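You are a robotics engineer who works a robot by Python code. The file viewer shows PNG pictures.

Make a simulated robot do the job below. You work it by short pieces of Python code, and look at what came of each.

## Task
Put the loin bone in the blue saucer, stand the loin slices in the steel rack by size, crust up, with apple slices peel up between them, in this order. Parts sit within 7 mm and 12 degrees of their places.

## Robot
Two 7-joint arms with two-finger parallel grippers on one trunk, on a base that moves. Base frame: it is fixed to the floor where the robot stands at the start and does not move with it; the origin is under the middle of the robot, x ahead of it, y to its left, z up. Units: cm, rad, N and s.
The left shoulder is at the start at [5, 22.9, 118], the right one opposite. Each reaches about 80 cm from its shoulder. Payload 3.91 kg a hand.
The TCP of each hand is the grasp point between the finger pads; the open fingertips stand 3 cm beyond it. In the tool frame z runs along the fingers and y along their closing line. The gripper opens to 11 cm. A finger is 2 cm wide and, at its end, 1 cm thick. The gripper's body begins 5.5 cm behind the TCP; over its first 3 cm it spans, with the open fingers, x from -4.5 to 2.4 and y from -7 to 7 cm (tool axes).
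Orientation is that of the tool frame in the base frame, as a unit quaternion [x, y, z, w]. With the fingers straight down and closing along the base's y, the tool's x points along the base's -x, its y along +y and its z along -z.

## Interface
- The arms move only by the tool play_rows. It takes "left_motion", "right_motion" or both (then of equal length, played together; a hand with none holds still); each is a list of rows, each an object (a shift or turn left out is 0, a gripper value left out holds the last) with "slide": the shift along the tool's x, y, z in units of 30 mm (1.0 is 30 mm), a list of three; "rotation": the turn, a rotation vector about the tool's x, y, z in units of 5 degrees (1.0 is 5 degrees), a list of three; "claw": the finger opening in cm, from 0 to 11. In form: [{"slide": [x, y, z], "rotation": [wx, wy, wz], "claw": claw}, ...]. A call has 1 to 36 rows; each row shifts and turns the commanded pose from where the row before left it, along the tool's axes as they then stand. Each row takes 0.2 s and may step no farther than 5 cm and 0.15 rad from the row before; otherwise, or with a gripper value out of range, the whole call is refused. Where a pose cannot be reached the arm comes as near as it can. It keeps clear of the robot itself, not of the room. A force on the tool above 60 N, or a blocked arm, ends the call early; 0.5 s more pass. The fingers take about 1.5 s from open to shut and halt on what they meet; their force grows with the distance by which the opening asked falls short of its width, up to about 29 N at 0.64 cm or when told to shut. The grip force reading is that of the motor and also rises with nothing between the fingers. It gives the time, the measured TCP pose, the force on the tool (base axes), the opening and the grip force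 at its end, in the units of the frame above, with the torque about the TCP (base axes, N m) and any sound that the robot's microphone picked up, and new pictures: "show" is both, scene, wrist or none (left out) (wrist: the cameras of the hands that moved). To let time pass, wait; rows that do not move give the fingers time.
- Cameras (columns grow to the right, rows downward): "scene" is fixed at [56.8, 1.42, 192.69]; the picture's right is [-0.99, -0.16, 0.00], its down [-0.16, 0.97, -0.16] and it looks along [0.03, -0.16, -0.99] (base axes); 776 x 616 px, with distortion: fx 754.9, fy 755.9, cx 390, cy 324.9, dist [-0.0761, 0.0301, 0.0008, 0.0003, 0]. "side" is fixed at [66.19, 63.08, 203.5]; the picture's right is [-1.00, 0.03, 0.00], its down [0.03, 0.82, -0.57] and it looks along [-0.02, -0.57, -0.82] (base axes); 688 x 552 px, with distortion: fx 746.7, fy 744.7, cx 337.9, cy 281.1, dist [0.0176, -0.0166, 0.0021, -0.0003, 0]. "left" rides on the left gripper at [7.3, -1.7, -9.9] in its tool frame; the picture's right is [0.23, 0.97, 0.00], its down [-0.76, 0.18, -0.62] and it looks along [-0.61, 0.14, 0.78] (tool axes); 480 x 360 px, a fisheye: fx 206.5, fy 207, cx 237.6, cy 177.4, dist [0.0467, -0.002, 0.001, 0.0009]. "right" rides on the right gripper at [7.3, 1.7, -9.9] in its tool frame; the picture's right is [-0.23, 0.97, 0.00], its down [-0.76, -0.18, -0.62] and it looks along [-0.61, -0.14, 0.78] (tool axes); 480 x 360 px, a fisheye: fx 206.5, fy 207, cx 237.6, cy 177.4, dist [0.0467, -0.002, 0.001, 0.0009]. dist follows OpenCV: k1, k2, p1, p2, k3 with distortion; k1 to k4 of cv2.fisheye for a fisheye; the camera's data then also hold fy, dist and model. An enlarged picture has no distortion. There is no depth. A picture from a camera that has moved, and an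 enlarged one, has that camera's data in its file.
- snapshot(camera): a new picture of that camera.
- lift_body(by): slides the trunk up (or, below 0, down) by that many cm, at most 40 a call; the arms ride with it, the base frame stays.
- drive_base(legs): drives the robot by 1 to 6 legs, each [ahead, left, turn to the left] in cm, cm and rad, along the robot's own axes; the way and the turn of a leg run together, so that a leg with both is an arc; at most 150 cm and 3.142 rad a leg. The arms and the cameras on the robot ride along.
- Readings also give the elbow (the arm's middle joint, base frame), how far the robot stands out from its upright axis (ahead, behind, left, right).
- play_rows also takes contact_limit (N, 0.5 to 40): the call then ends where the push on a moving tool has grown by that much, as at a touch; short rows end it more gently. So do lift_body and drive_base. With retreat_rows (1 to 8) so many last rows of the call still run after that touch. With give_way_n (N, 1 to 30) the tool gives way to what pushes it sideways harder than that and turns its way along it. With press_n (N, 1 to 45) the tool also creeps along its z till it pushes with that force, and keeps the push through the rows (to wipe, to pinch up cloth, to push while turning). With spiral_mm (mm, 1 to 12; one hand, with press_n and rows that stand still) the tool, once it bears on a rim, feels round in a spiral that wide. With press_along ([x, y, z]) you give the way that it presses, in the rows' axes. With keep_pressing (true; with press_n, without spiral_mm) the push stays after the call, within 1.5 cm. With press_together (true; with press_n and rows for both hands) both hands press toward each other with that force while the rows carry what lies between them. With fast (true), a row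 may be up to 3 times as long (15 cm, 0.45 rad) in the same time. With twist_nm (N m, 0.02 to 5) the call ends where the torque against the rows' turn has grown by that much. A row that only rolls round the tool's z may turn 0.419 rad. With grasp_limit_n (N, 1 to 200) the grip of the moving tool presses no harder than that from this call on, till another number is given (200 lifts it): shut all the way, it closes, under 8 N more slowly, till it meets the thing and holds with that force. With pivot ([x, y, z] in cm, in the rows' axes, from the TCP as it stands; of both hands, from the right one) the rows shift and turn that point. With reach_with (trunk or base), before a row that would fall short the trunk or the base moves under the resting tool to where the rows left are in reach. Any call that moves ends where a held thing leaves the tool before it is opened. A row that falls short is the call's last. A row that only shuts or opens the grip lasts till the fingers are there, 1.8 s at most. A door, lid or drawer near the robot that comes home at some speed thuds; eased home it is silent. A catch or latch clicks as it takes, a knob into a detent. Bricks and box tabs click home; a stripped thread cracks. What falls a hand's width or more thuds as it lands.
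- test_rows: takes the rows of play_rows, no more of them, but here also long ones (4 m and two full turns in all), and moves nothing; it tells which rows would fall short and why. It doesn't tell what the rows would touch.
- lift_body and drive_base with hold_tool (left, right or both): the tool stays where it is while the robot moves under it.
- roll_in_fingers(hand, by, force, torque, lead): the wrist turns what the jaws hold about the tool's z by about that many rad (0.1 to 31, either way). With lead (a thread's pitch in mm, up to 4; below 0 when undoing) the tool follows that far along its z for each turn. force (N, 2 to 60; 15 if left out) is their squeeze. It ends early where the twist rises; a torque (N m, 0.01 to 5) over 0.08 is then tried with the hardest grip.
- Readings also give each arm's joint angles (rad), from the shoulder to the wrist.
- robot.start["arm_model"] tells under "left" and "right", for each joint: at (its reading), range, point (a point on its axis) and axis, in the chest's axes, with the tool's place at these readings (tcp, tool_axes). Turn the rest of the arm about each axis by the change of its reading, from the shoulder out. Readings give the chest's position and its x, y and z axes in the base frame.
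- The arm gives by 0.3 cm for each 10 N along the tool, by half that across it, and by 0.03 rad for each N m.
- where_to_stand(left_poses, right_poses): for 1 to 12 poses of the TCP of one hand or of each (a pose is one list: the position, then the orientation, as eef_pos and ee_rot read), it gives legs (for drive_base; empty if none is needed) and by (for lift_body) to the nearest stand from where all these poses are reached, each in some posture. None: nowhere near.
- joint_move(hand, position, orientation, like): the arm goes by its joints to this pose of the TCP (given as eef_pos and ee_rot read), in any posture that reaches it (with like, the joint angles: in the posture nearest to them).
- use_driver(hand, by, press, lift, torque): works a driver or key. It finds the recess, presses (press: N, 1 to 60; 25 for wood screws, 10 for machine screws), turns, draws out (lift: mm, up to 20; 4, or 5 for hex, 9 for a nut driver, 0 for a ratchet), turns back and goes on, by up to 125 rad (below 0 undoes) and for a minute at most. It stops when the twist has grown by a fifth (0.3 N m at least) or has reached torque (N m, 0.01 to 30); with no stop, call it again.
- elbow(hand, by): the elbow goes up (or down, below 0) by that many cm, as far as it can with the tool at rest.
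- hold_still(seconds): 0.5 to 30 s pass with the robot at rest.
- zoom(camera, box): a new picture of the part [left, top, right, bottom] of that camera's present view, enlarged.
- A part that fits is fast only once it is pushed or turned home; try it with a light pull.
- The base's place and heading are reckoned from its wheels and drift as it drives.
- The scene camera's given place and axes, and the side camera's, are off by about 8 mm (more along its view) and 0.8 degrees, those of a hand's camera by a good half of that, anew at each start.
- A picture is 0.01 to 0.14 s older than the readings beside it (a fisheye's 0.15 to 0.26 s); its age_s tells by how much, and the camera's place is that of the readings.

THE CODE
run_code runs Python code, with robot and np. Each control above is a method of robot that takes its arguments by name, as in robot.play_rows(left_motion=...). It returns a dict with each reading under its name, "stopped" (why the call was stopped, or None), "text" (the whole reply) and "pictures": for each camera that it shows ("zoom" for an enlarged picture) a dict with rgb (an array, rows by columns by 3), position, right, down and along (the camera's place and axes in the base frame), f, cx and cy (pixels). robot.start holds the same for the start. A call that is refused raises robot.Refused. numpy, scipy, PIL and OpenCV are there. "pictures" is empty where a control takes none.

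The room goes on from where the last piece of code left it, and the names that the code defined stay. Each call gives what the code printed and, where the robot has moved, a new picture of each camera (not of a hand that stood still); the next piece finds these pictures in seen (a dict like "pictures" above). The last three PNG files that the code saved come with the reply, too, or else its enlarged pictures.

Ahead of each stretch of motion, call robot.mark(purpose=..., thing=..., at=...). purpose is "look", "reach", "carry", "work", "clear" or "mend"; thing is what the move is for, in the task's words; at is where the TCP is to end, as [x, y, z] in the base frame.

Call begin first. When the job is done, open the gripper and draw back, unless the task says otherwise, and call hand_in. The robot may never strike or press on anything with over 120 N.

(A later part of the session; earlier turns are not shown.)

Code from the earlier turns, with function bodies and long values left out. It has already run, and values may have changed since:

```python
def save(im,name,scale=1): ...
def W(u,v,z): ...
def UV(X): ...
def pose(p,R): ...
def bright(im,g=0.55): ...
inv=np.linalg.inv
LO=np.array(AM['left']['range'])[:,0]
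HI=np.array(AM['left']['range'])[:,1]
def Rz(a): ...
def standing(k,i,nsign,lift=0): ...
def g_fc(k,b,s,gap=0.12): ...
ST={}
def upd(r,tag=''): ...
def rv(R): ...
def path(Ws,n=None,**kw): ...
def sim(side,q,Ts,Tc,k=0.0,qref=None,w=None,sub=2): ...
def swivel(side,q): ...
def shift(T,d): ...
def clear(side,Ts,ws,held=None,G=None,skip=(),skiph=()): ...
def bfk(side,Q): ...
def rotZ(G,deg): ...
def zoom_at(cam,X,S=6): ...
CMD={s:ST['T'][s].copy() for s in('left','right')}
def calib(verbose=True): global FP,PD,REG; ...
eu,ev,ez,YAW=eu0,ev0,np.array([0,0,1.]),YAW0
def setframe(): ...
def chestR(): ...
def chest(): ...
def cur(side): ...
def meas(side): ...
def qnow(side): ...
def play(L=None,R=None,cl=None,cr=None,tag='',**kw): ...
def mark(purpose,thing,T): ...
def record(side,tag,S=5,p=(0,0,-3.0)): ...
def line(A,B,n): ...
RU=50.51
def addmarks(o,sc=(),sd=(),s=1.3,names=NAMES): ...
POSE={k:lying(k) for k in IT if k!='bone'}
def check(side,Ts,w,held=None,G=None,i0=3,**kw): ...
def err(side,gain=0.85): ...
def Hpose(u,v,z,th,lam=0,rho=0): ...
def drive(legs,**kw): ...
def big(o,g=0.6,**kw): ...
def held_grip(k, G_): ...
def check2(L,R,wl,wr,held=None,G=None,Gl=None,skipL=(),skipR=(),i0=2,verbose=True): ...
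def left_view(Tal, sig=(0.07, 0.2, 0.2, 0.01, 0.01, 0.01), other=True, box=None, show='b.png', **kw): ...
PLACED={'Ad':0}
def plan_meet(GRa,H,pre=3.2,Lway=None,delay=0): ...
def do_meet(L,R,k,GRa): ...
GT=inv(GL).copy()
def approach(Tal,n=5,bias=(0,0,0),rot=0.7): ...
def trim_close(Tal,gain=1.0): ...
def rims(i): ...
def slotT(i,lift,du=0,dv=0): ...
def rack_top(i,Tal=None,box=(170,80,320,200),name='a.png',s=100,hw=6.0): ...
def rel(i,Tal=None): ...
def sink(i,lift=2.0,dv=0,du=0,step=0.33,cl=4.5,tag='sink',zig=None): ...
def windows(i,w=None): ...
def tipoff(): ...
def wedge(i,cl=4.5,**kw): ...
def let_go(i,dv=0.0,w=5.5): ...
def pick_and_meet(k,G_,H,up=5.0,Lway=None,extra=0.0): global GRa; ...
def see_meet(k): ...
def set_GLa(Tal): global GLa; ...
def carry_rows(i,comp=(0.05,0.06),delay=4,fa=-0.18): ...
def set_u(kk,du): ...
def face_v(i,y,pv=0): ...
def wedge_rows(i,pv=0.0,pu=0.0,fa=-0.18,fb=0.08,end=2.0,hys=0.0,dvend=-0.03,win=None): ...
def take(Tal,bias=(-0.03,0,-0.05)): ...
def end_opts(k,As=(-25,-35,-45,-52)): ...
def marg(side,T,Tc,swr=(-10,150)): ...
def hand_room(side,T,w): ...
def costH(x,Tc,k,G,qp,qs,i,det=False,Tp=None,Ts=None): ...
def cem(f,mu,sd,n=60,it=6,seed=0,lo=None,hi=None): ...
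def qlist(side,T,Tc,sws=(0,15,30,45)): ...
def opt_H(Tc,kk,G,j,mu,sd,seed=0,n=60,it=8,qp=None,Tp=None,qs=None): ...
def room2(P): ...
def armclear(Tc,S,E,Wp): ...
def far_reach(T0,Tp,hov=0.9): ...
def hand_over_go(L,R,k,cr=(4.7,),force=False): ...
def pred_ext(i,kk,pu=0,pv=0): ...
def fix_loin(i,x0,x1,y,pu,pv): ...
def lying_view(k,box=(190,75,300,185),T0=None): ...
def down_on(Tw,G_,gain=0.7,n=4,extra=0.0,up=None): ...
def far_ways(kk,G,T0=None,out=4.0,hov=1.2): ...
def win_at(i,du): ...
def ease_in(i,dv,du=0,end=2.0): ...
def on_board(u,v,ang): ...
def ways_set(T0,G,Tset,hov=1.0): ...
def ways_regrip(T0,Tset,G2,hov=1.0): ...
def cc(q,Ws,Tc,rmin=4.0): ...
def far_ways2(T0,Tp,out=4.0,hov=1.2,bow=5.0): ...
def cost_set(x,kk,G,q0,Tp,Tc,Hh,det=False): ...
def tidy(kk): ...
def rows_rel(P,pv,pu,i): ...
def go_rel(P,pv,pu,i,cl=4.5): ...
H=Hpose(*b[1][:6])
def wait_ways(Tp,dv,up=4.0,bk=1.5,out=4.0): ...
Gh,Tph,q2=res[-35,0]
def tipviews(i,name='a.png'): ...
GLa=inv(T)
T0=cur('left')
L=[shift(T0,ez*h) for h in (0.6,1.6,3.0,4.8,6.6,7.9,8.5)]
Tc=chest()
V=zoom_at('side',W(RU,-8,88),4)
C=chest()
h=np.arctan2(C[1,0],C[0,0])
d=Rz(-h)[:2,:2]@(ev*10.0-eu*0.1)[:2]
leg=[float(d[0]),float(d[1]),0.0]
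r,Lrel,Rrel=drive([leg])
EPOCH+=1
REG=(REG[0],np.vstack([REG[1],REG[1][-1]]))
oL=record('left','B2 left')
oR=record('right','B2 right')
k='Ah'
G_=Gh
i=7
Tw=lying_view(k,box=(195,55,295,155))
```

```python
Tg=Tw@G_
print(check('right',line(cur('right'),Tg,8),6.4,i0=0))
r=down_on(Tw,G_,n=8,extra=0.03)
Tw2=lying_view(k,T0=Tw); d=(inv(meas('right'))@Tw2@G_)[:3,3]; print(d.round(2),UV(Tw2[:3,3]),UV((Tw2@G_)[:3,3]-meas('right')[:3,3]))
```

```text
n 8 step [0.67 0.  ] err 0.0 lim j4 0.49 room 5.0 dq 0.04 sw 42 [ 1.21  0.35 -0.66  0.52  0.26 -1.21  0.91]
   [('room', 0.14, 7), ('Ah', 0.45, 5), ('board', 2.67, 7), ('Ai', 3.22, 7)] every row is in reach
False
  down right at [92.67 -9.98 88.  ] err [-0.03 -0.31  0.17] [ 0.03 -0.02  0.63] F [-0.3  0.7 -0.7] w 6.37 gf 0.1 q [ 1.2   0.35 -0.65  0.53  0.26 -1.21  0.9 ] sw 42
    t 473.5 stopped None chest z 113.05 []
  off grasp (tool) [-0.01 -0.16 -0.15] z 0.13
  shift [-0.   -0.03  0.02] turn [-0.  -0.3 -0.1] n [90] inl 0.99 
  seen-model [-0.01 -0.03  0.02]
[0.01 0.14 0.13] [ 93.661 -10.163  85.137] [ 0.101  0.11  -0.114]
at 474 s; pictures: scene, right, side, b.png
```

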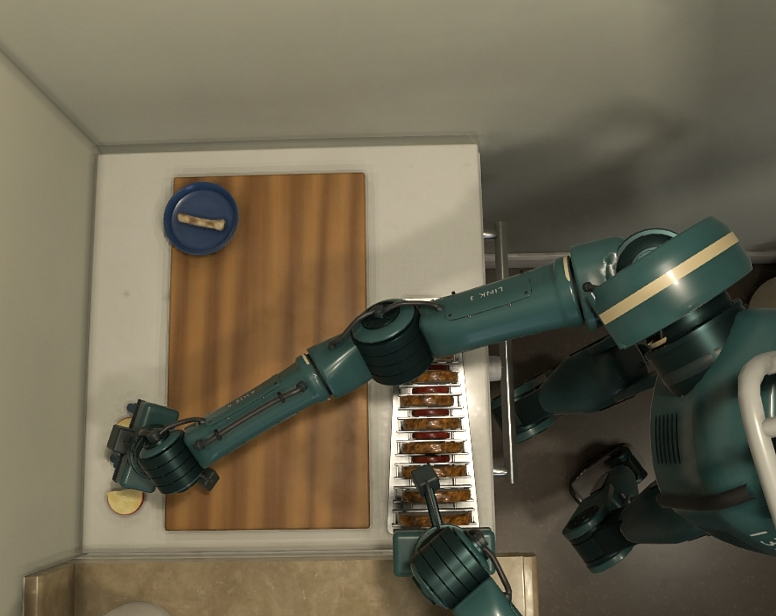

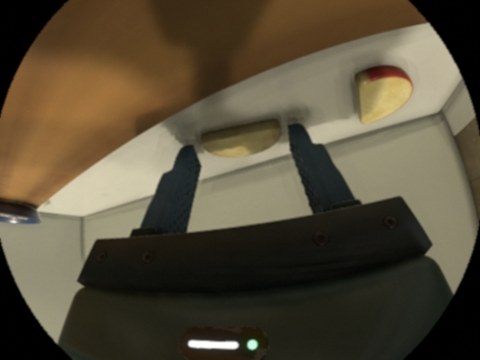

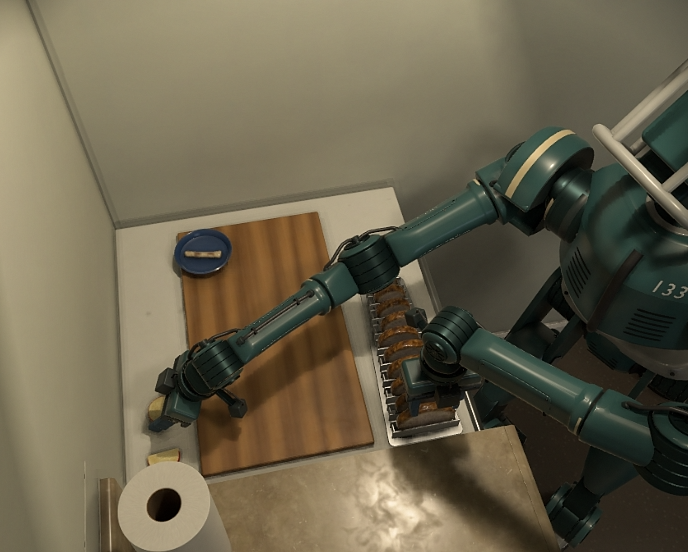

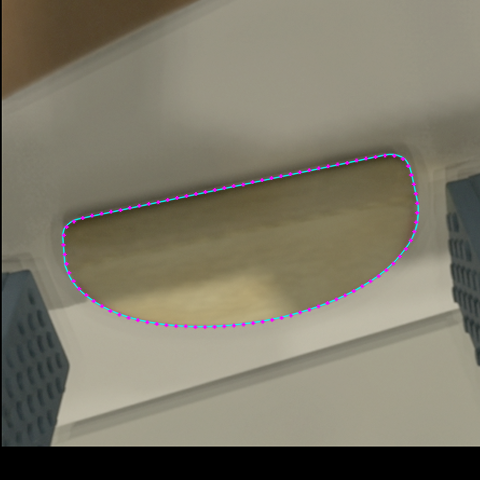

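```python
T=shift(cur('right'),eu*0.08+ev*0.09-ez*0.07)
r=play(R=[T]*4,cr=[None,0],grasp_limit_n=7,tag='close')
Tw3=lying_view(k,T0=Tw2)
G=inv(Tw3)@meas('right'); print(G.round(3)); print(G_.round(3))
G=pose((G[:3,3]+G_[:3,3])/2*[1,0,1],G_[:3,:3]); Tc=chest()
b=cem(lambda x:cost_set(x,'Ah',G,qnow('right'),cur('right'),Tc,H),[83,-6,80,19],[2,3,14,3],n=40,it=6,lo=[64,-30,-40,18],hi=[84.3,-2.5,130,40]); print(cost_set(b[1],'Ah',G,qnow('right'),cur('right'),Tc,H,True)); SETH=b[1]
```

```text
close right at [92.81 -9.9  87.9 ] err [ 0.03 -0.32  0.14] [-0.01  0.03  0.65] F [-0.4 -0.   0.2] w 5.05 gf 6.1 q [ 1.21  0.34 -0.65  0.51  0.25 -1.2   0.9 ] sw 42
    t 475.4 stopped None chest z 113.05 []
  shift [ 0.25 -0.01 -0.19] turn [-0.1 -0.3 -0.2] n [79] inl 0.86 
  seen-model [ 0.24 -0.08 -0.19]
[[-0.825 -0.017  0.565 -1.093]
 [-0.014  1.     0.011 -0.018]
 [-0.565  0.001 -0.825  2.967]
 [ 0.     0.     0.     1.   ]]
[[-0.819  0.     0.574 -0.902]
 [ 0.     1.     0.     0.   ]
 [-0.574  0.    -0.819  2.761]
 [ 0.     0.     0.     1.   ]]
[84.3 -6.2 93.7 18. ] set 4.7 0.48 3.4 13 [ 1.17  0.54 -0.53  0.58  1.29 -1.5  -1.3 ] | regrip 2.8 0.44 4.0 11 [ 1.11  0.47 -0.69  0.97  0.65 -1.57  0.66] | to H 4.1 0.21 3.1 9 [ 1.04  0.51 -0.22  1.28  1.44 -1.8   0.25] hc 1.7
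11.583593014487057
at 475 s; pictures: scene, right, side, b.png
```

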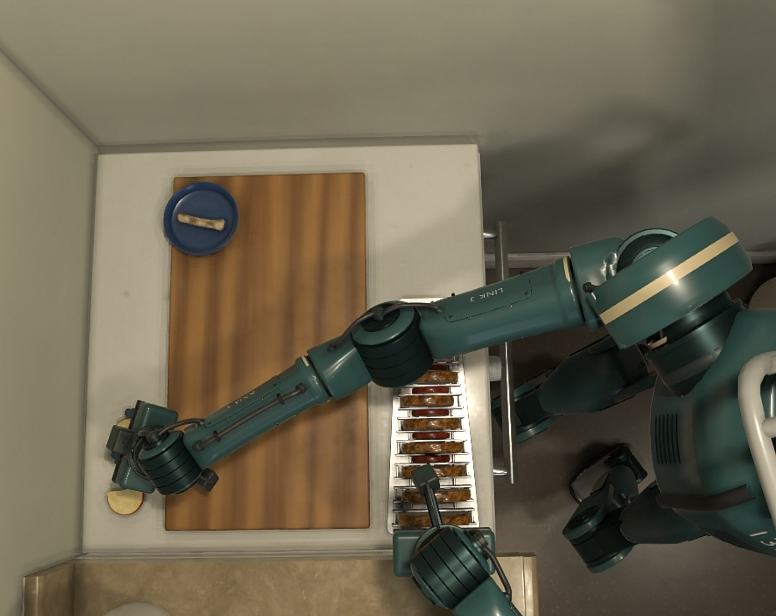

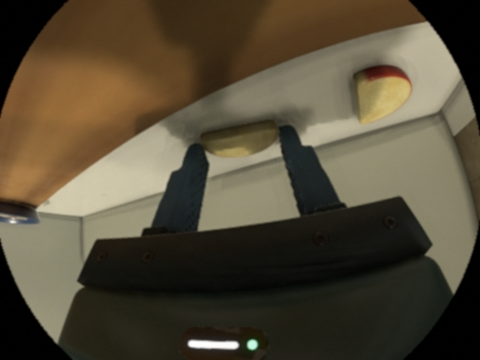

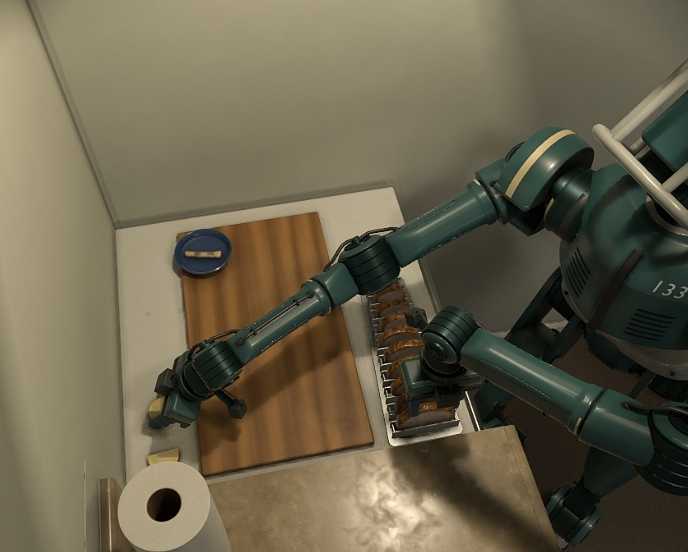

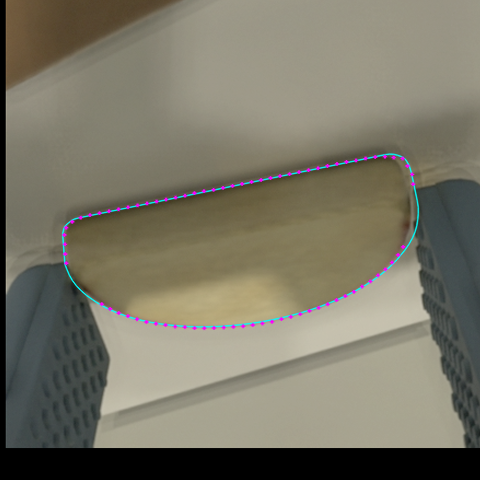

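```python
G=G_.copy(); G[2,3]+=0.04
qs=sim('left',qnow('left'),path([cur('left'),slotT(7,9),slotT(7,1.9)]),Tc)[-1][0]; print(qs.round(2))
oldP=POSE[k]
for x in ([84.3,-6.2,93.7,19],[84.3,-8,80,19],[84,-5,70,19],[84.3,-11,85,19]):
    Tset=on_board(*x[:3]); G2=g_fc(k,x[3],1,0.13)
    R=path(ways_set(cur('right'),G,Tset,0)); o=sim('right',qnow('right'),R,Tc)
    R2=path(ways_regrip(Tset@G,Tset,G2,0)); o2=sim('right',o[-1][0],R2,Tc)
    Q=np.array([a[0] for a in o+o2]); print(x,len(R),len(R2),'err %.2f'%max(a[1][0] for a in o+o2),'room %.1f %.1f'%(min(a[3] for a in o),min(a[3] for a in o2)),np.minimum(Q-LO,HI-Q).min(0).round(2))
    POSE[k]=Tset
    b=opt_H(Tc,k,held_grip(k,G2),7,[72,0,103,50,45,10,33],[3,2,2,12,10,10,1],it=5,n=40,qp=o2[-1][0],Tp=Tset@G2,qs=qs)
POSE[k]=oldP
```

```text
[ 1.76 -0.22 -1.86  1.37 -1.32  1.29 -0.57]
[84.3, -6.2, 93.7, 19] 21 17 err 0.00 room 3.3 3.5 [1.76 0.74 1.9  0.48 1.58 0.44 1.7 ]
Ah sw 33
  H [ 74.3   0.3 103.5  29.7  47.7  23.7] tot 7.21 hg 1.0 hr 11.6 ag 3.7 | R c 1.7 m 0.24 room 3.6 n 9 [ 1.05  0.6  -0.17  1.28  1.46 -1.77  0.09] 25 | L c 1.3 m 0.18/0.33 room 12.0 n 10 [ 1.71 -0.14 -1.65  0.95 -1.45  0.66 -0.29] 99
[84.3, -8, 80, 19] 19 17 err 0.00 room 3.1 3.2 [1.76 0.74 1.91 0.48 1.59 0.39 2.05]
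Ah sw 34
  H [ 74.8   0.3 103.8  28.8  45.6  21.3] tot 7.29 hg 1.0 hr 11.2 ag 3.7 | R c 1.7 m 0.25 room 3.6 n 10 [ 1.05  0.59 -0.14  1.27  1.44 -1.76  0.13] 23 | L c 1.4 m 0.18/0.28 room 12.1 n 9 [ 1.69 -0.2  -1.6   0.8  -1.35  0.76 -0.47] 95
[84, -5, 70, 19] 18 17 err 0.00 room 2.3 2.4 [1.76 0.74 1.91 0.47 1.69 0.36 1.97]
Ah sw 32
  H [ 76.3   0.9 100.9  28.8  55.2  20. ] tot 7.89 hg 1.0 hr 9.7 ag 3.7 | R c 1.7 m 0.23 room 4.0 n 10 [ 1.09  0.56 -0.23  1.24  1.29 -1.77  0.1 ] 26 | L c 1.6 m 0.18/0.32 room 12.1 n 10 [ 1.54 -0.17 -1.51  0.76 -1.29  0.64 -0.65] 86
[84.3, -11, 85, 19] 20 17 err 0.00 room 3.2 3.2 [1.76 0.74 1.91 0.47 1.54 0.39 1.89]
Ah sw 32
  H [ 72.   -1.6 104.3  24.2  49.2  21.2] tot 7.21 hg 1.0 hr 13.9 ag 3.7 | R c 2.0 m 0.25 room 3.0 n 9 [ 0.96  0.66 -0.12  1.52  1.44 -1.76  0.33] 27 | L c 1.3 m 0.18/0.37 room 12.1 n 9 [ 1.68 -0.1  -1.57  1.   -1.36  0.71 -0.45] 94
at 475 s; pictures: none, as the robot has not moved
```

```python
SETH=[84.3,-8,82,19]; Tset=on_board(*SETH[:3])
R=path(ways_set(cur('right'),G,Tset,hov=0.55))
ok=check2(None,R,5.43,5.05,held=k,G=G,i0=3)
print([UV((T@inv(G))[:3,3]).round(1).tolist() for T in R])
if ok:
    mark('carry','apple slice',Tset@G)
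    r=play(R=R+[R[-1]]*2,tag='to board')
    Tw4=lying_view(k,T0=meas('right')@inv(G)); print(UV(Tw4[:3,3]),np.degrees(rv(Tset[:3,:3].T@Tw4[:3,:3])),UV((meas('right')@inv(G))[:3,3]))
```

```text
right n 19 step [1.21 0.13] err 0.0 lim j4 0.48 room 3.2 dq 0.15 sw 43 [ 1.02  0.65 -0.49  0.87  1.28 -1.43 -0.99] [('held/board', 0.66, 18), ('board', 0.83, 18), ('held/room', 1.99, 18)]
   hands [23.6 25.2 26.2 26.6 26.5 26.5 26.5 26.5] min 18.7 arms 10.0 every row is in reach
[[93.7, -9.9, 85.1], [93.6, -9.9, 86.0], [93.4, -9.8, 87.2], [92.9, -9.7, 88.0], [92.4, -9.6, 88.5], [91.8, -9.5, 89.0], [91.2, -9.3, 89.1], [90.6, -9.2, 89.2], [89.9, -9.0, 89.2], [89.3, -8.9, 89.2], [88.6, -8.7, 89.2], [87.9, -8.6, 89.3], [87.3, -8.5, 89.3], [86.6, -8.4, 89.3], [85.9, -8.3, 89.1], [85.2, -8.2, 88.5], [84.7, -8.1, 87.7], [84.4, -8.0, 87.2], [84.3, -8.0, 87.1]]
  to board right at [84.31 -9.17 89.76] err [ 0.13 -0.28 -0.14] [-0.17  0.19  0.46] F [-1.2  0.4 -0.3] w 5.05 gf 6.7 q [ 1.02  0.63 -0.46  0.84  1.25 -1.45 -1.02] sw 41
    t 479.8 stopped None chest z 113.05 []
  shift [-0.14 -0.13  0.  ] turn [ 0.2 -0.1 -1. ] n [81] inl 0.83 
  seen-model [ 0.11 -0.15  0.  ]
[84.525 -8.439 86.955] [ 0.328  0.121 -0.497] [84.418 -8.284 86.951]
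at 480 s; pictures: scene, right, side, b.png
```

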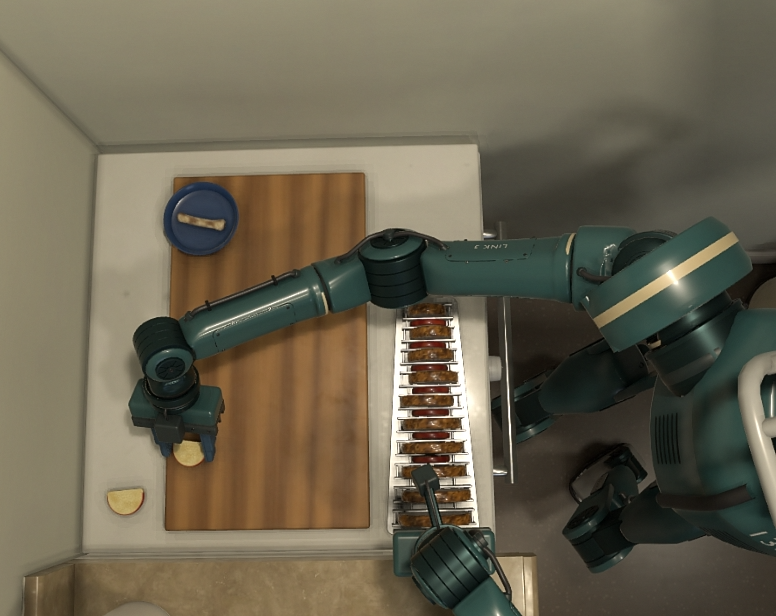

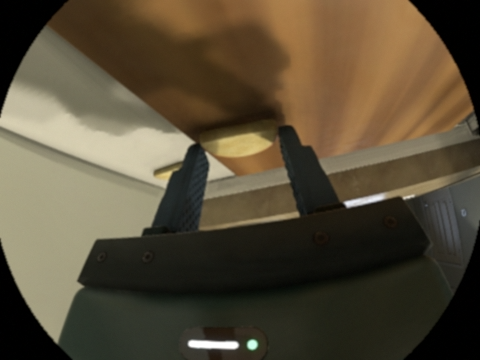

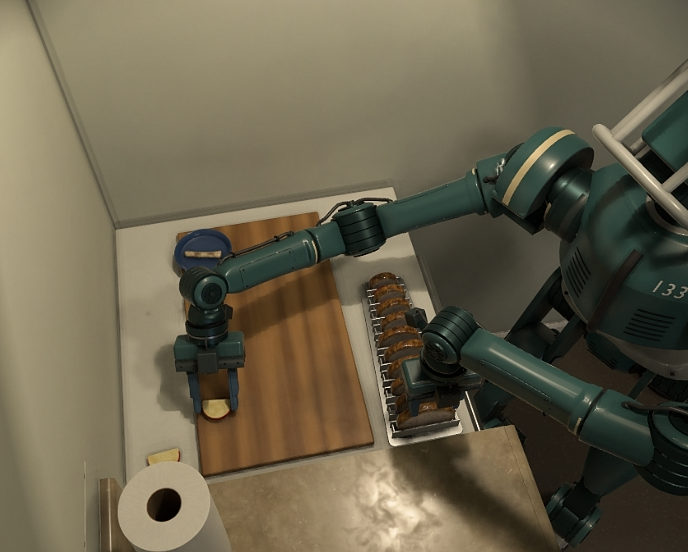

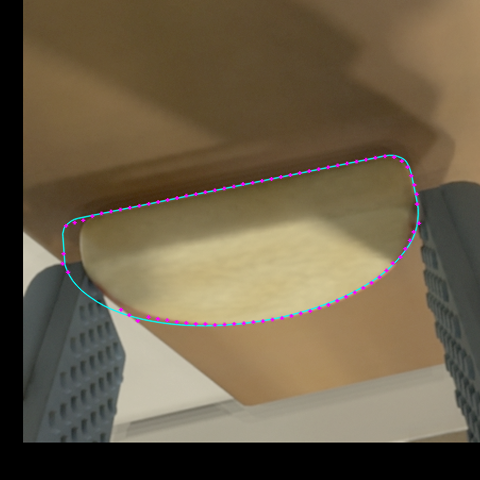

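```python
T0=cur('right'); dz=Tw4[2,3]-Tset[2,3]+0.08
Ts=[shift(T0,-ez*dz*f) for f in (0.45,0.8,1.0)]
r=play(R=Ts+[Ts[-1]]*2,tag='set',contact_limit=2.5)
z=(meas('right')@inv(G))[2,3]-Tset[2,3]; print(z)
if z<0.2:
    mark('clear','apple slice',shift(cur('right'),ez*2)); r=play(R=[cur('right')]*3,cr=[6.2],tag='open')
    Tw6=lying_view(k,T0=meas('right')@inv(G)); print(UV(Tw6[:3,3]),np.degrees(rv(Tset[:3,:3].T@Tw6[:3,:3])))
```

```text
set right at [84.18 -9.29 89.44] err [ 0.01 -0.4   0.04] [-0.14  0.16  0.4 ] F [ 0.1 -0.4 -0.4] w 5.05 gf 6.6 q [ 1.01  0.64 -0.45  0.85  1.25 -1.44 -1.03] sw 41
    t 481.0 stopped None chest z 113.05 []
0.09362586190975719
  open right at [84.19 -9.29 89.44] err [ 0.01 -0.4   0.04] [-0.14  0.16  0.4 ] F [-0.1 -0.1 -0.9] w 6.19 gf 0.1 q [ 1.01  0.64 -0.45  0.85  1.25 -1.44 -1.03] sw 41
    t 482.0 stopped None chest z 113.05 []
  shift [-0.06  0.   -0.17] turn [ 0.1 -0.2  0.8] n [90] inl 0.88 
  seen-model [-0.01 -0.06 -0.17]
[84.288 -8.467 86.46 ] [ 0.223 -0.031  1.177]
at 482 s; pictures: scene, right, side, b.png
```

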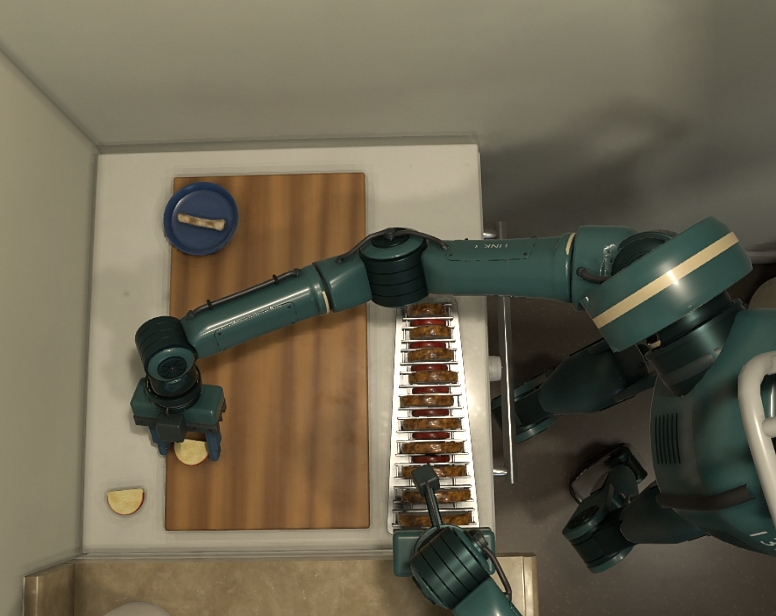

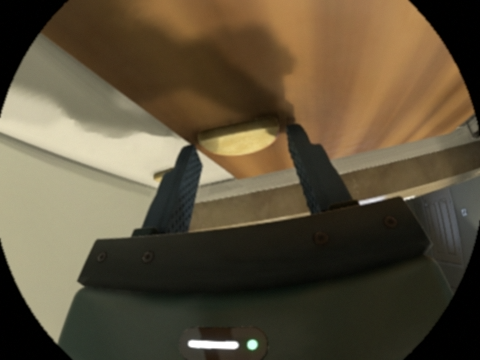

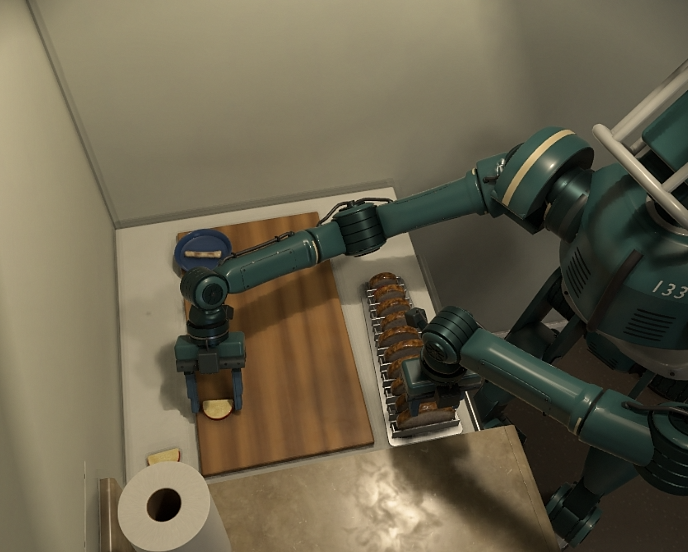

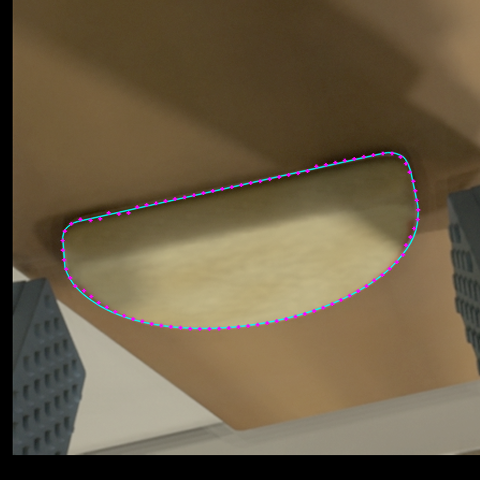

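```python
POSE[k]=on_board(84.29,-8.5,83.0); Tset=POSE[k]
G_=g_fc(k,19,1,0.13)
R=path(ways_regrip(cur('right'),Tset,G_,1.0)); n=len(R); ws=[6.2]*7+[4.7]*(n-7)
ok=check2(None,R,5.43,ws,i0=0)
if ok:
    mark('reach','apple slice',Tset@G_)
    r=play(R=R+[R[-1]]*2,cr=[None]*6+[4.7],tag='regrip')
    Tw=lying_view(k); print(UV(Tw[:3,3]))
```

```text
right n 17 step [0.95 0.13] err 0.0 lim j6 0.37 room 2.8 dq 0.17 sw 43 [ 1.08  0.48 -0.6   1.02  0.54 -1.64  0.8 ] [('Ah', 0.46, 0), ('board', 0.51, 0), ('room', 1.84, 0)]
   hands [16.8 16.3 16.4 16.4 16.5 16.7 16.9 16.9] min 16.3 arms 15.2 every row is in reach
  regrip right at [84.16 -7.79 90.52] err [ 0.04 -0.27  0.08] [-0.14 -0.05  0.57] F [-0.8 -0.4 -0.5] w 4.71 gf 0.0 q [ 1.09  0.49 -0.62  1.01  0.56 -1.63  0.79] sw 44
    t 486.3 stopped None chest z 113.05 []
  shift [-0.05  0.02 -0.17] turn [ 0.1  0.  -1.8] n [90] inl 0.98 
  seen-model [-0.03 -0.04 -0.17]
[84.265 -8.544 86.371]
at 486 s; pictures: scene, right, side, b.png
```

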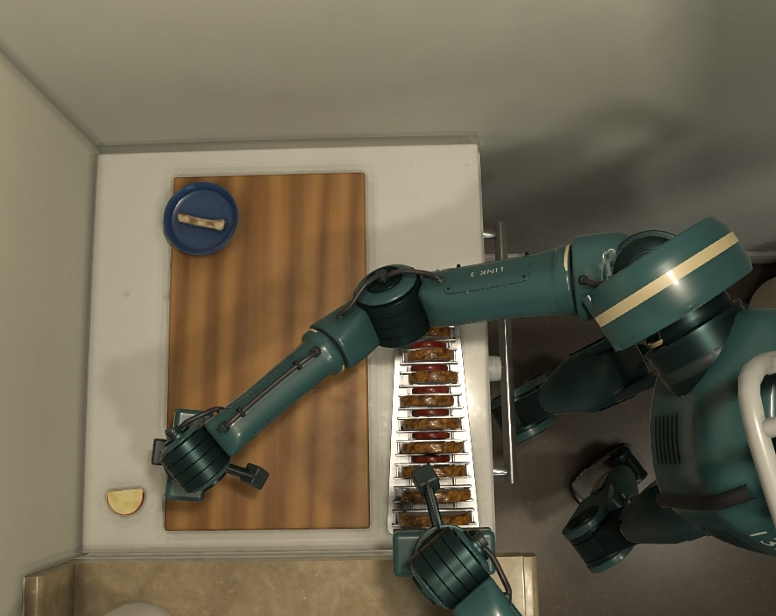

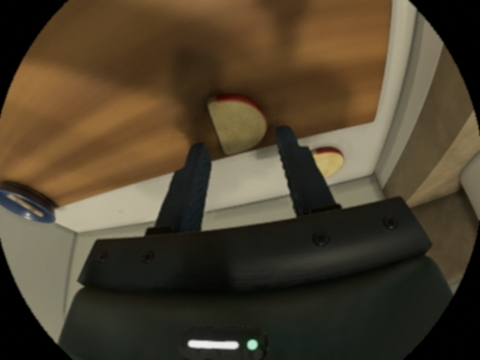

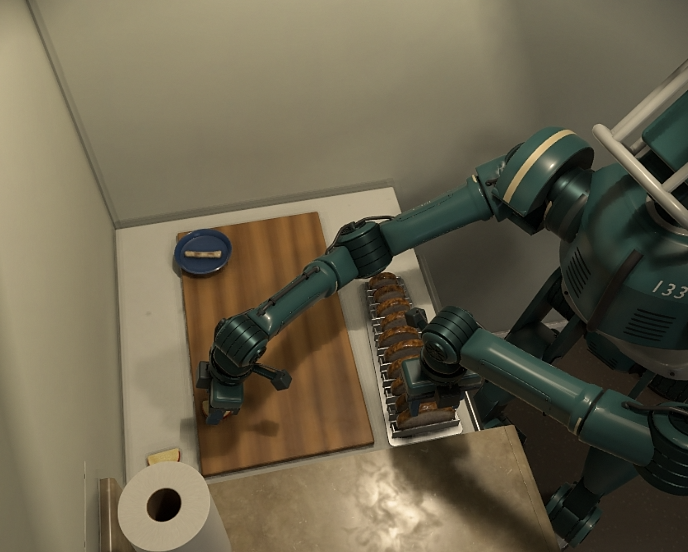

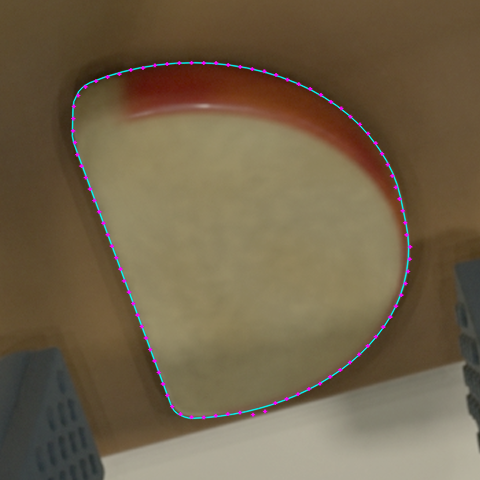

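```python
r=down_on(Tw,G_,n=4,extra=0.06)
Tw2=lying_view(k,T0=Tw); d=(inv(meas('right'))@Tw2@G_)[:3,3]; print(d.round(2),UV(Tw2[:3,3]))
if not r['stopped'] and np.abs(d).max()<0.22:
    T=cur('right'); r=play(R=[T]*3,cr=[0],grasp_limit_n=7,tag='close')
    GRa=held_grip(k,G_); Tc=chest()
    b=opt_H(Tc,k,GRa,i,[74,0,103.5,30,47,21,33],[3,2,2,10,8,8,1],it=7,n=50,qp=qnow('right'),Tp=cur('right'),qs=qs)
    H=Hpose(*b[1][:6]); L,R=plan_meet(GRa,H); ok=check2(L,R,6.4,3.45,held=k,G=GRa); print(ok)
```

```text
down right at [84.2  -7.63 89.27] err [ 0.1  -0.27  0.01] [-0.05 -0.07  0.56] F [ 0.7 -0.3  0.5] w 4.71 gf 0.1 q [ 1.08  0.48 -0.62  0.99  0.55 -1.61  0.82] sw 44
    t 487.7 stopped None chest z 113.05 []
  off grasp (tool) [-0.08 -0.06  0.02] z 0.01
  shift [0.01 0.   0.14] turn [-0.1  0.1  0.1] n [90] inl 0.93 
  seen-model [0.   0.01 0.14]
[ 0.04  0.07 -0.16] [84.265 -8.537 86.513]
  close right at [84.17 -7.61 89.24] err [ 0.08 -0.25 -0.03] [-0.06 -0.05  0.6 ] F [ 0.7 -0.   0. ] w 3.39 gf 4.4 q [ 1.07  0.48 -0.62  0.99  0.55 -1.61  0.82] sw 44
    t 489.3 stopped None chest z 113.05 []
Ah sw 32
  H [ 74.1   1.  104.8  26.8  45.1  24.7] tot 7.30 hg 1.0 hr 11.3 ag 3.7 | R c 1.9 m 0.25 room 3.2 n 10 [ 1.03  0.57 -0.11  1.32  1.43 -1.75  0.15] 22 | L c 1.3 m 0.18/0.33 room 12.1 n 9 [ 1.73 -0.14 -1.62  0.91 -1.41  0.73 -0.4 ] 97
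   left n 19 step [2.   0.11] err 0.0 lim j2 0.36 room 19.9 dq 0.07 sw 99 [ 1.78 -0.05 -1.62  1.06 -1.42  0.75 -0.31] [('Lc', 4.79, 2), ('Li', 5.91, 2), ('room', 6.1, 2)]
   right n 14 step [2.9  0.13] err 0.0 lim j6 0.27 room 2.4 dq 0.09 sw 23 [ 1.    0.51 -0.14  1.33  1.38 -1.69  0.14] [('held/board', 3.34, 2), ('board', 3.42, 2), ('held/room', 4.67, 2)]
   hands [5.3 3.5 2.1 1.6 1.6 1.6 1.6 1.6] min 1.6 arms 6.0 every row is in reach
True
at 489 s; pictures: scene, right, side, b.png
```

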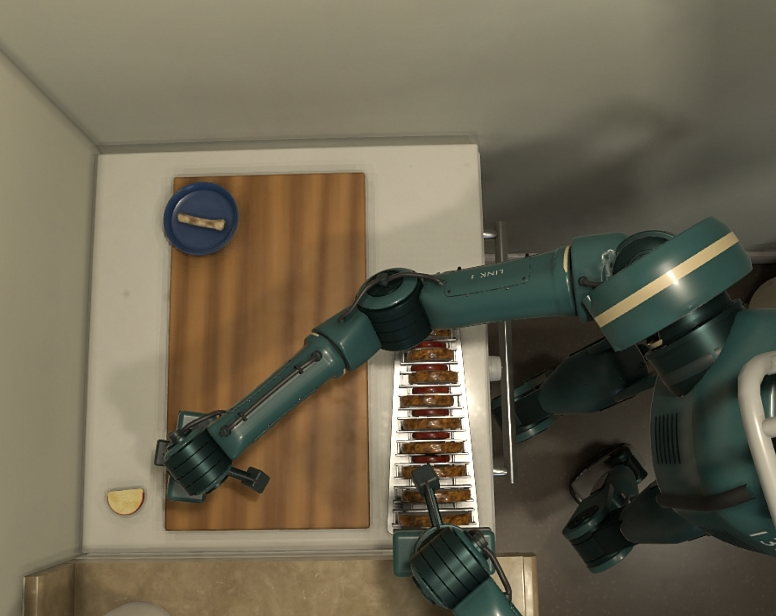

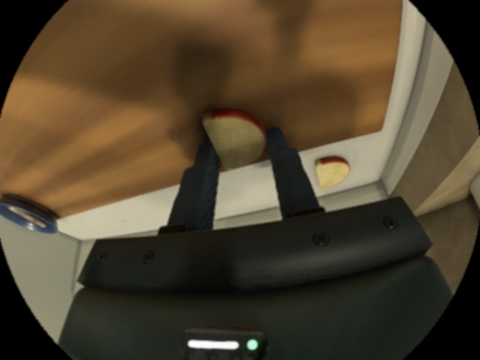

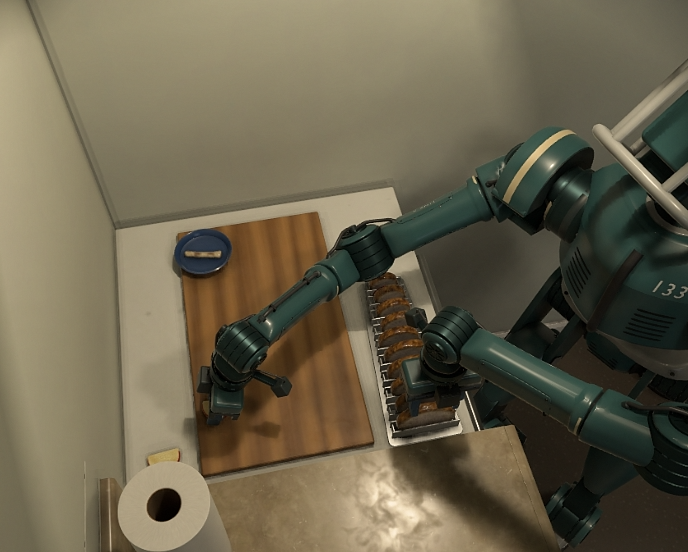

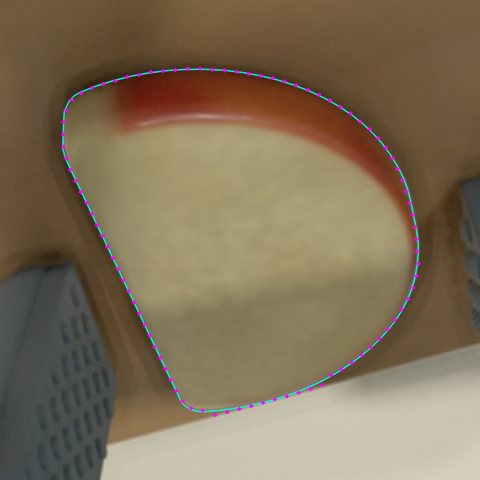

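```python
r=do_meet(L,R,k,GRa)
if not r['stopped']: Tal=see_meet(k)
V=zoom_at('scene',W(RU,-4,88),5); save(bright(V['rgb'],0.6),'c.png')
```

```text
meet left at [ 69.94   3.36 108.76] err [-0.05 -0.01  0.04] [ 0.18  0.2  -0.17] F [-0.3  0.2  0.3] w 6.38 gf 0.1 q [ 1.77 -0.05 -1.6   1.05 -1.43  0.77 -0.32] sw 98
  meet right at [ 74.2   -1.01 107.55] err [ 0.05 -0.36  0.19] [0.23 0.09 0.64] F [-0.2  0.  -0.5] w 3.44 gf 4.5 q [ 1.01  0.53 -0.15  1.31  1.4  -1.7   0.13] sw 23
    t 493.2 stopped None chest z 112.92 []
  shift [0.02 0.08 0.16] turn [-1.   0.1  0.3] n [85] inl 0.89 
  shift [-0.02  0.01 -0.01] turn [ 0.7 -0.3  0. ] n [46] inl 0.98 
[0.53 0.2  6.21] [0.52 0.21 6.22] [ 1.  -0.4 -0.2] left err (tool) [ 0.01  0.03 -0.05]
at 493 s; pictures: scene, right, left, side, b.png, a.png, c.png
```

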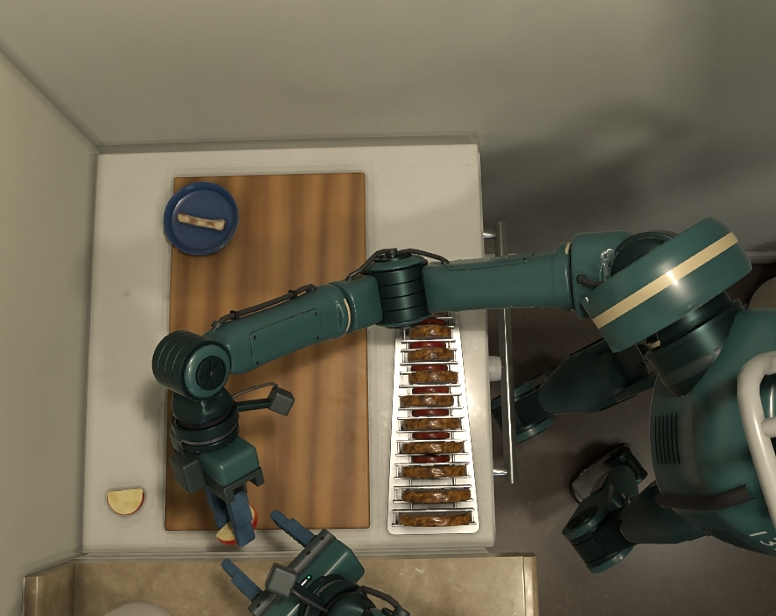

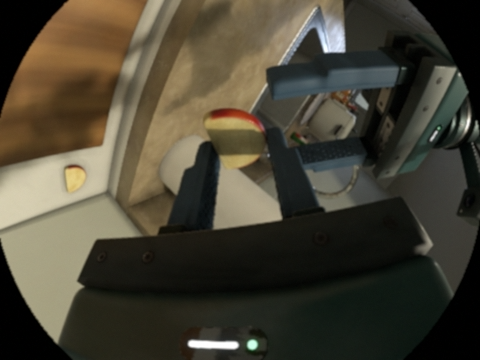

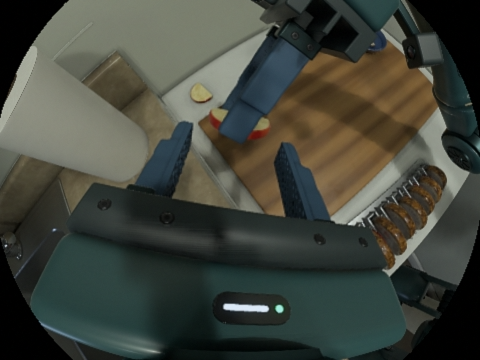

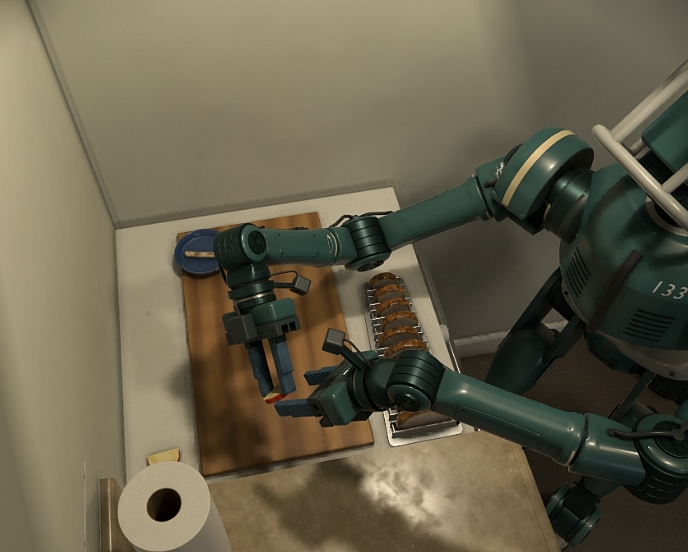

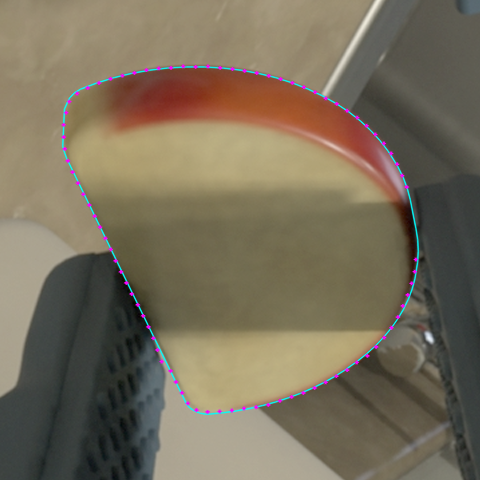

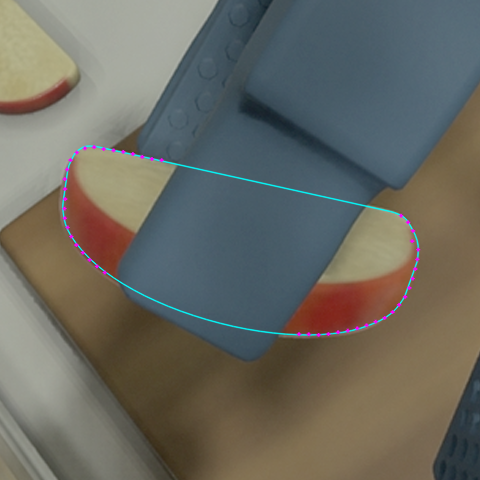

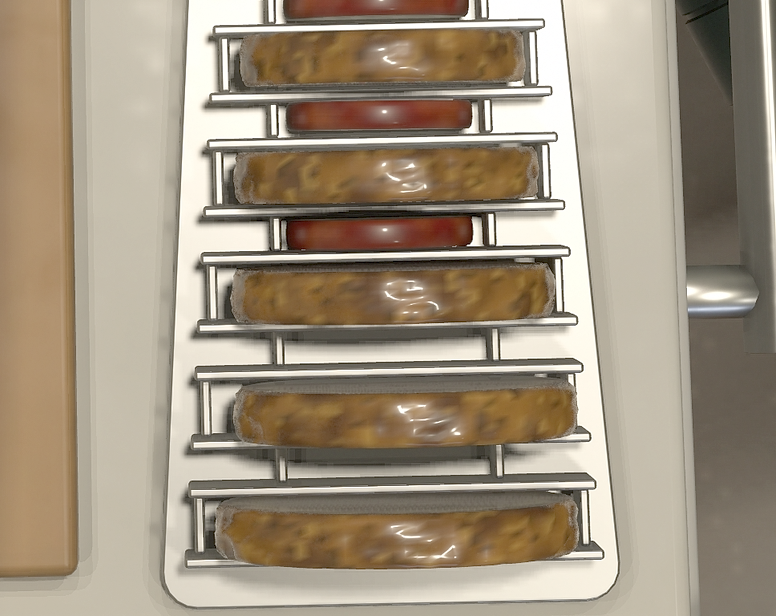

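```python
GT=GT.copy(); GT[2,3]=2.78
Tal=take(Tal,bias=(0,0,-0.03)); print(Tal[:3,3].round(2),GT[:3,3])
```

```text
approach left at [ 72.36   1.51 106.65] err [ 0.08 -0.05 -0.12] [-0.18 -0.03  0.28] F [-0.1 -0.4  0. ] w 6.38 gf 0.0 q [ 1.72 -0.17 -1.61  0.89 -1.44  0.74 -0.37] sw 97
    t 495.4 stopped None chest z 112.92 []
  moved (tool) [0.46 0.22 3.68] asked [0.48 0.24 3.47]
  shift [ 0.04 -0.03  0.1 ] turn [ 0.5  0.2 -0.3] n [45] inl 0.93 
  in left hand: off-plane 0.16 along 0.00 past 0.50 tilt [-0.3 -0.2 -0.1]
  close left at [ 72.19   1.52 106.88] err [ 0.04 -0.06 -0.11] [-0.14 -0.07  0.07] F [ 0.8 -0.3  0.3] w 5.16 gf 4.6 q [ 1.73 -0.16 -1.61  0.9  -1.44  0.74 -0.36] sw 97
    t 496.9 stopped None chest z 112.92 []
  shift [-0.1   0.06  0.  ] turn [-0.5  0.4 -0. ] n [36] inl 0.97 
  in left hand: off-plane 0.06 along 0.02 past 0.12 tilt [-0.2  0.1  0.2]
[0.06 0.02 2.88] [0.05 0.   2.78]
at 497 s; pictures: scene, left, side, b.png
```

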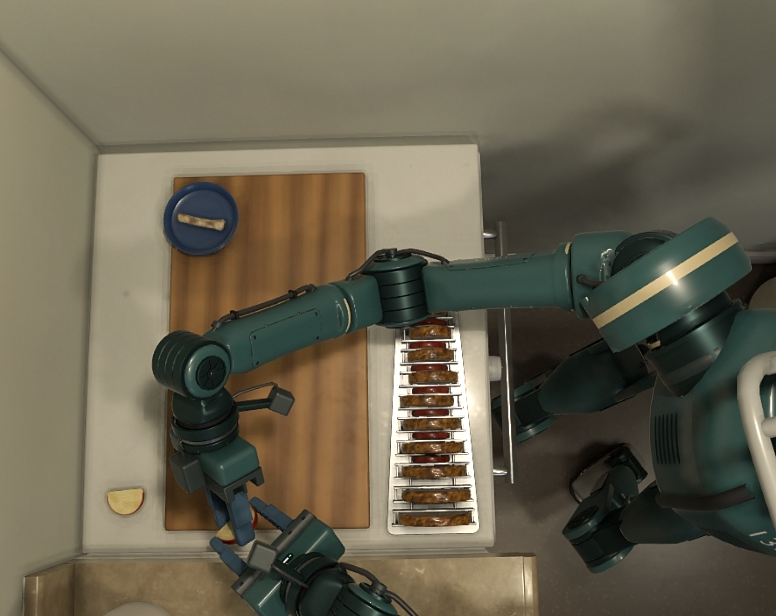

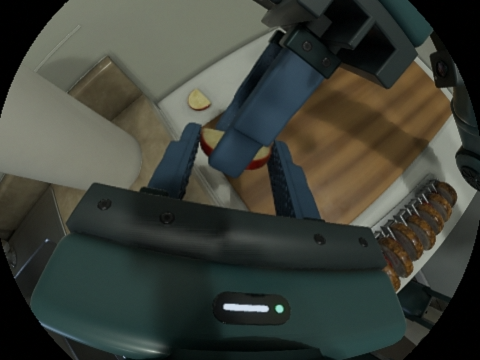

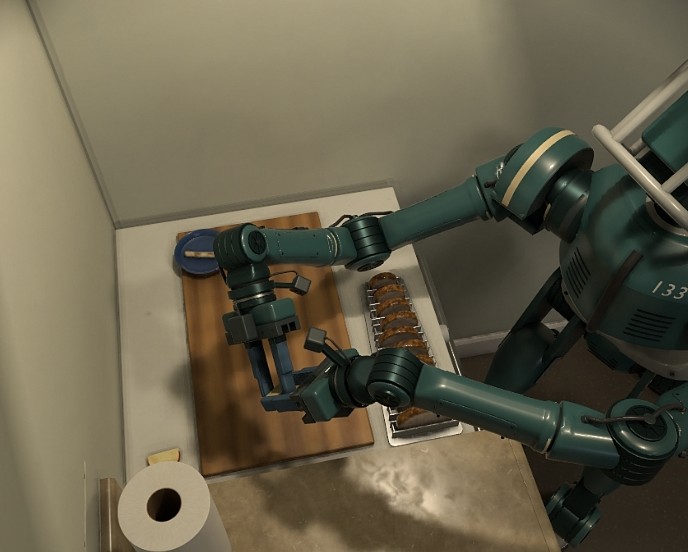

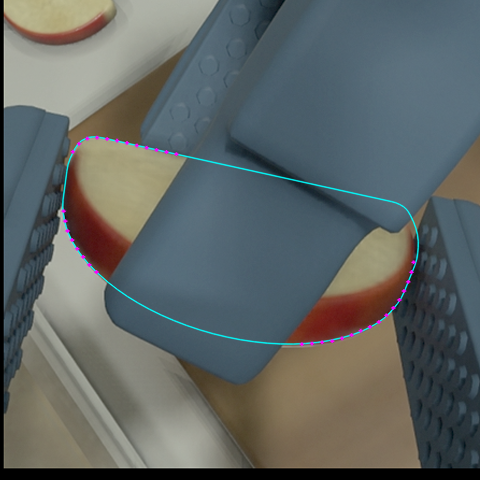

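```python
Tal=left_view(Tal); Tal[2,3]=(Tal[2,3]+2.8)/2; set_GLa(Tal); print(inv(GLa)[:3,3])
Tc=chest(); kn='Ai'; qs8=sim('left',qnow('left'),path([cur('left'),slotT(8,10),slotT(8,1.9)]),Tc)[-1][0]
for b_,mis in ((38,0),(41,0),(44,0),(38,8),(35,12)):
    Gn=rotZ(g_fc(kn,b_,1,0.13),mis); Tp=POSE[kn]@Gn
    R=path(far_ways(kn,Gn))+[Tp]; o=sim('right',qnow('right'),R,Tc); Q=np.array([a[0] for a in o])
    print(b_,mis,len(R),'err %.2f'%max(a[1][0] for a in o),'room %.1f end %.1f'%(min(a[3] for a in o),o[-1][3]),np.minimum(Q-LO,HI-Q).min(0).round(2),Q[-1].round(2),round(swivel('right',Q[-1])),[(b,a[0]) for a,b in clear('right',R[:-1],4.7,skip=(kn,k))[:3]],[(b,a[0]) for a,b in clear('right',[Tp],4.7,skip=(kn,k))[:3]])
```

```text
shift [-0.04  0.   -0.02] turn [-0.2  0.2 -0. ] n [36] inl 1.00 
  in left hand: off-plane 0.04 along 0.03 past 0.09 tilt [-0.3  0.3  0.4]
[-0.     0.     2.916]
38 0 16 err 0.00 room 2.5 end 7.1 [1.68 0.6  1.9  0.27 1.45 0.29 2.43] [ 1.29  0.2  -0.66  0.3   0.36 -0.94  0.55] 40 [('room', 1.33), ('board', 4.32), ('Lc', 20.99)] [('room', 0.13), ('board', 3.12), ('rack', 21.73)]
41 0 17 err 0.00 room 2.5 end 4.9 [1.76 0.65 1.91 0.45 1.46 0.29 2.37] [ 1.2   0.25 -0.65  0.49  0.3  -0.97  0.63] 40 [('room', 1.33), ('board', 3.57), ('Lc', 20.33)] [('room', 0.13), ('board', 2.37), ('rack', 21.24)]
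44 0 17 err 0.00 room 2.4 end 3.4 [1.81 0.68 1.92 0.56 1.45 0.29 2.32] [ 1.15  0.28 -0.64  0.6   0.24 -0.97  0.68] 40 [('room', 1.33), ('board', 2.8), ('Lc', 19.75)] [('room', 0.13), ('board', 1.6), ('rack', 20.82)]
38 8 16 err 0.00 room 2.5 end 5.6 [1.74 0.67 1.94 0.42 1.46 0.29 2.59] [ 1.22  0.27 -0.63  0.45  0.44 -0.96  0.39] 39 [('room', 1.33), ('board', 3.88), ('Ld', 21.16)] [('room', 0.13), ('board', 3.12), ('rack', 21.68)]
35 12 15 err 0.00 room 2.5 end 7.9 [1.65 0.63 1.94 0.23 1.45 0.29 2.72] [ 1.31  0.23 -0.62  0.26  0.53 -0.92  0.21] 38 [('room', 1.33), ('board', 3.78), ('Ld', 21.65)] [('room', 0.13), ('board', 3.22), ('rack', 22.32)]
at 497 s; pictures: b.png
```

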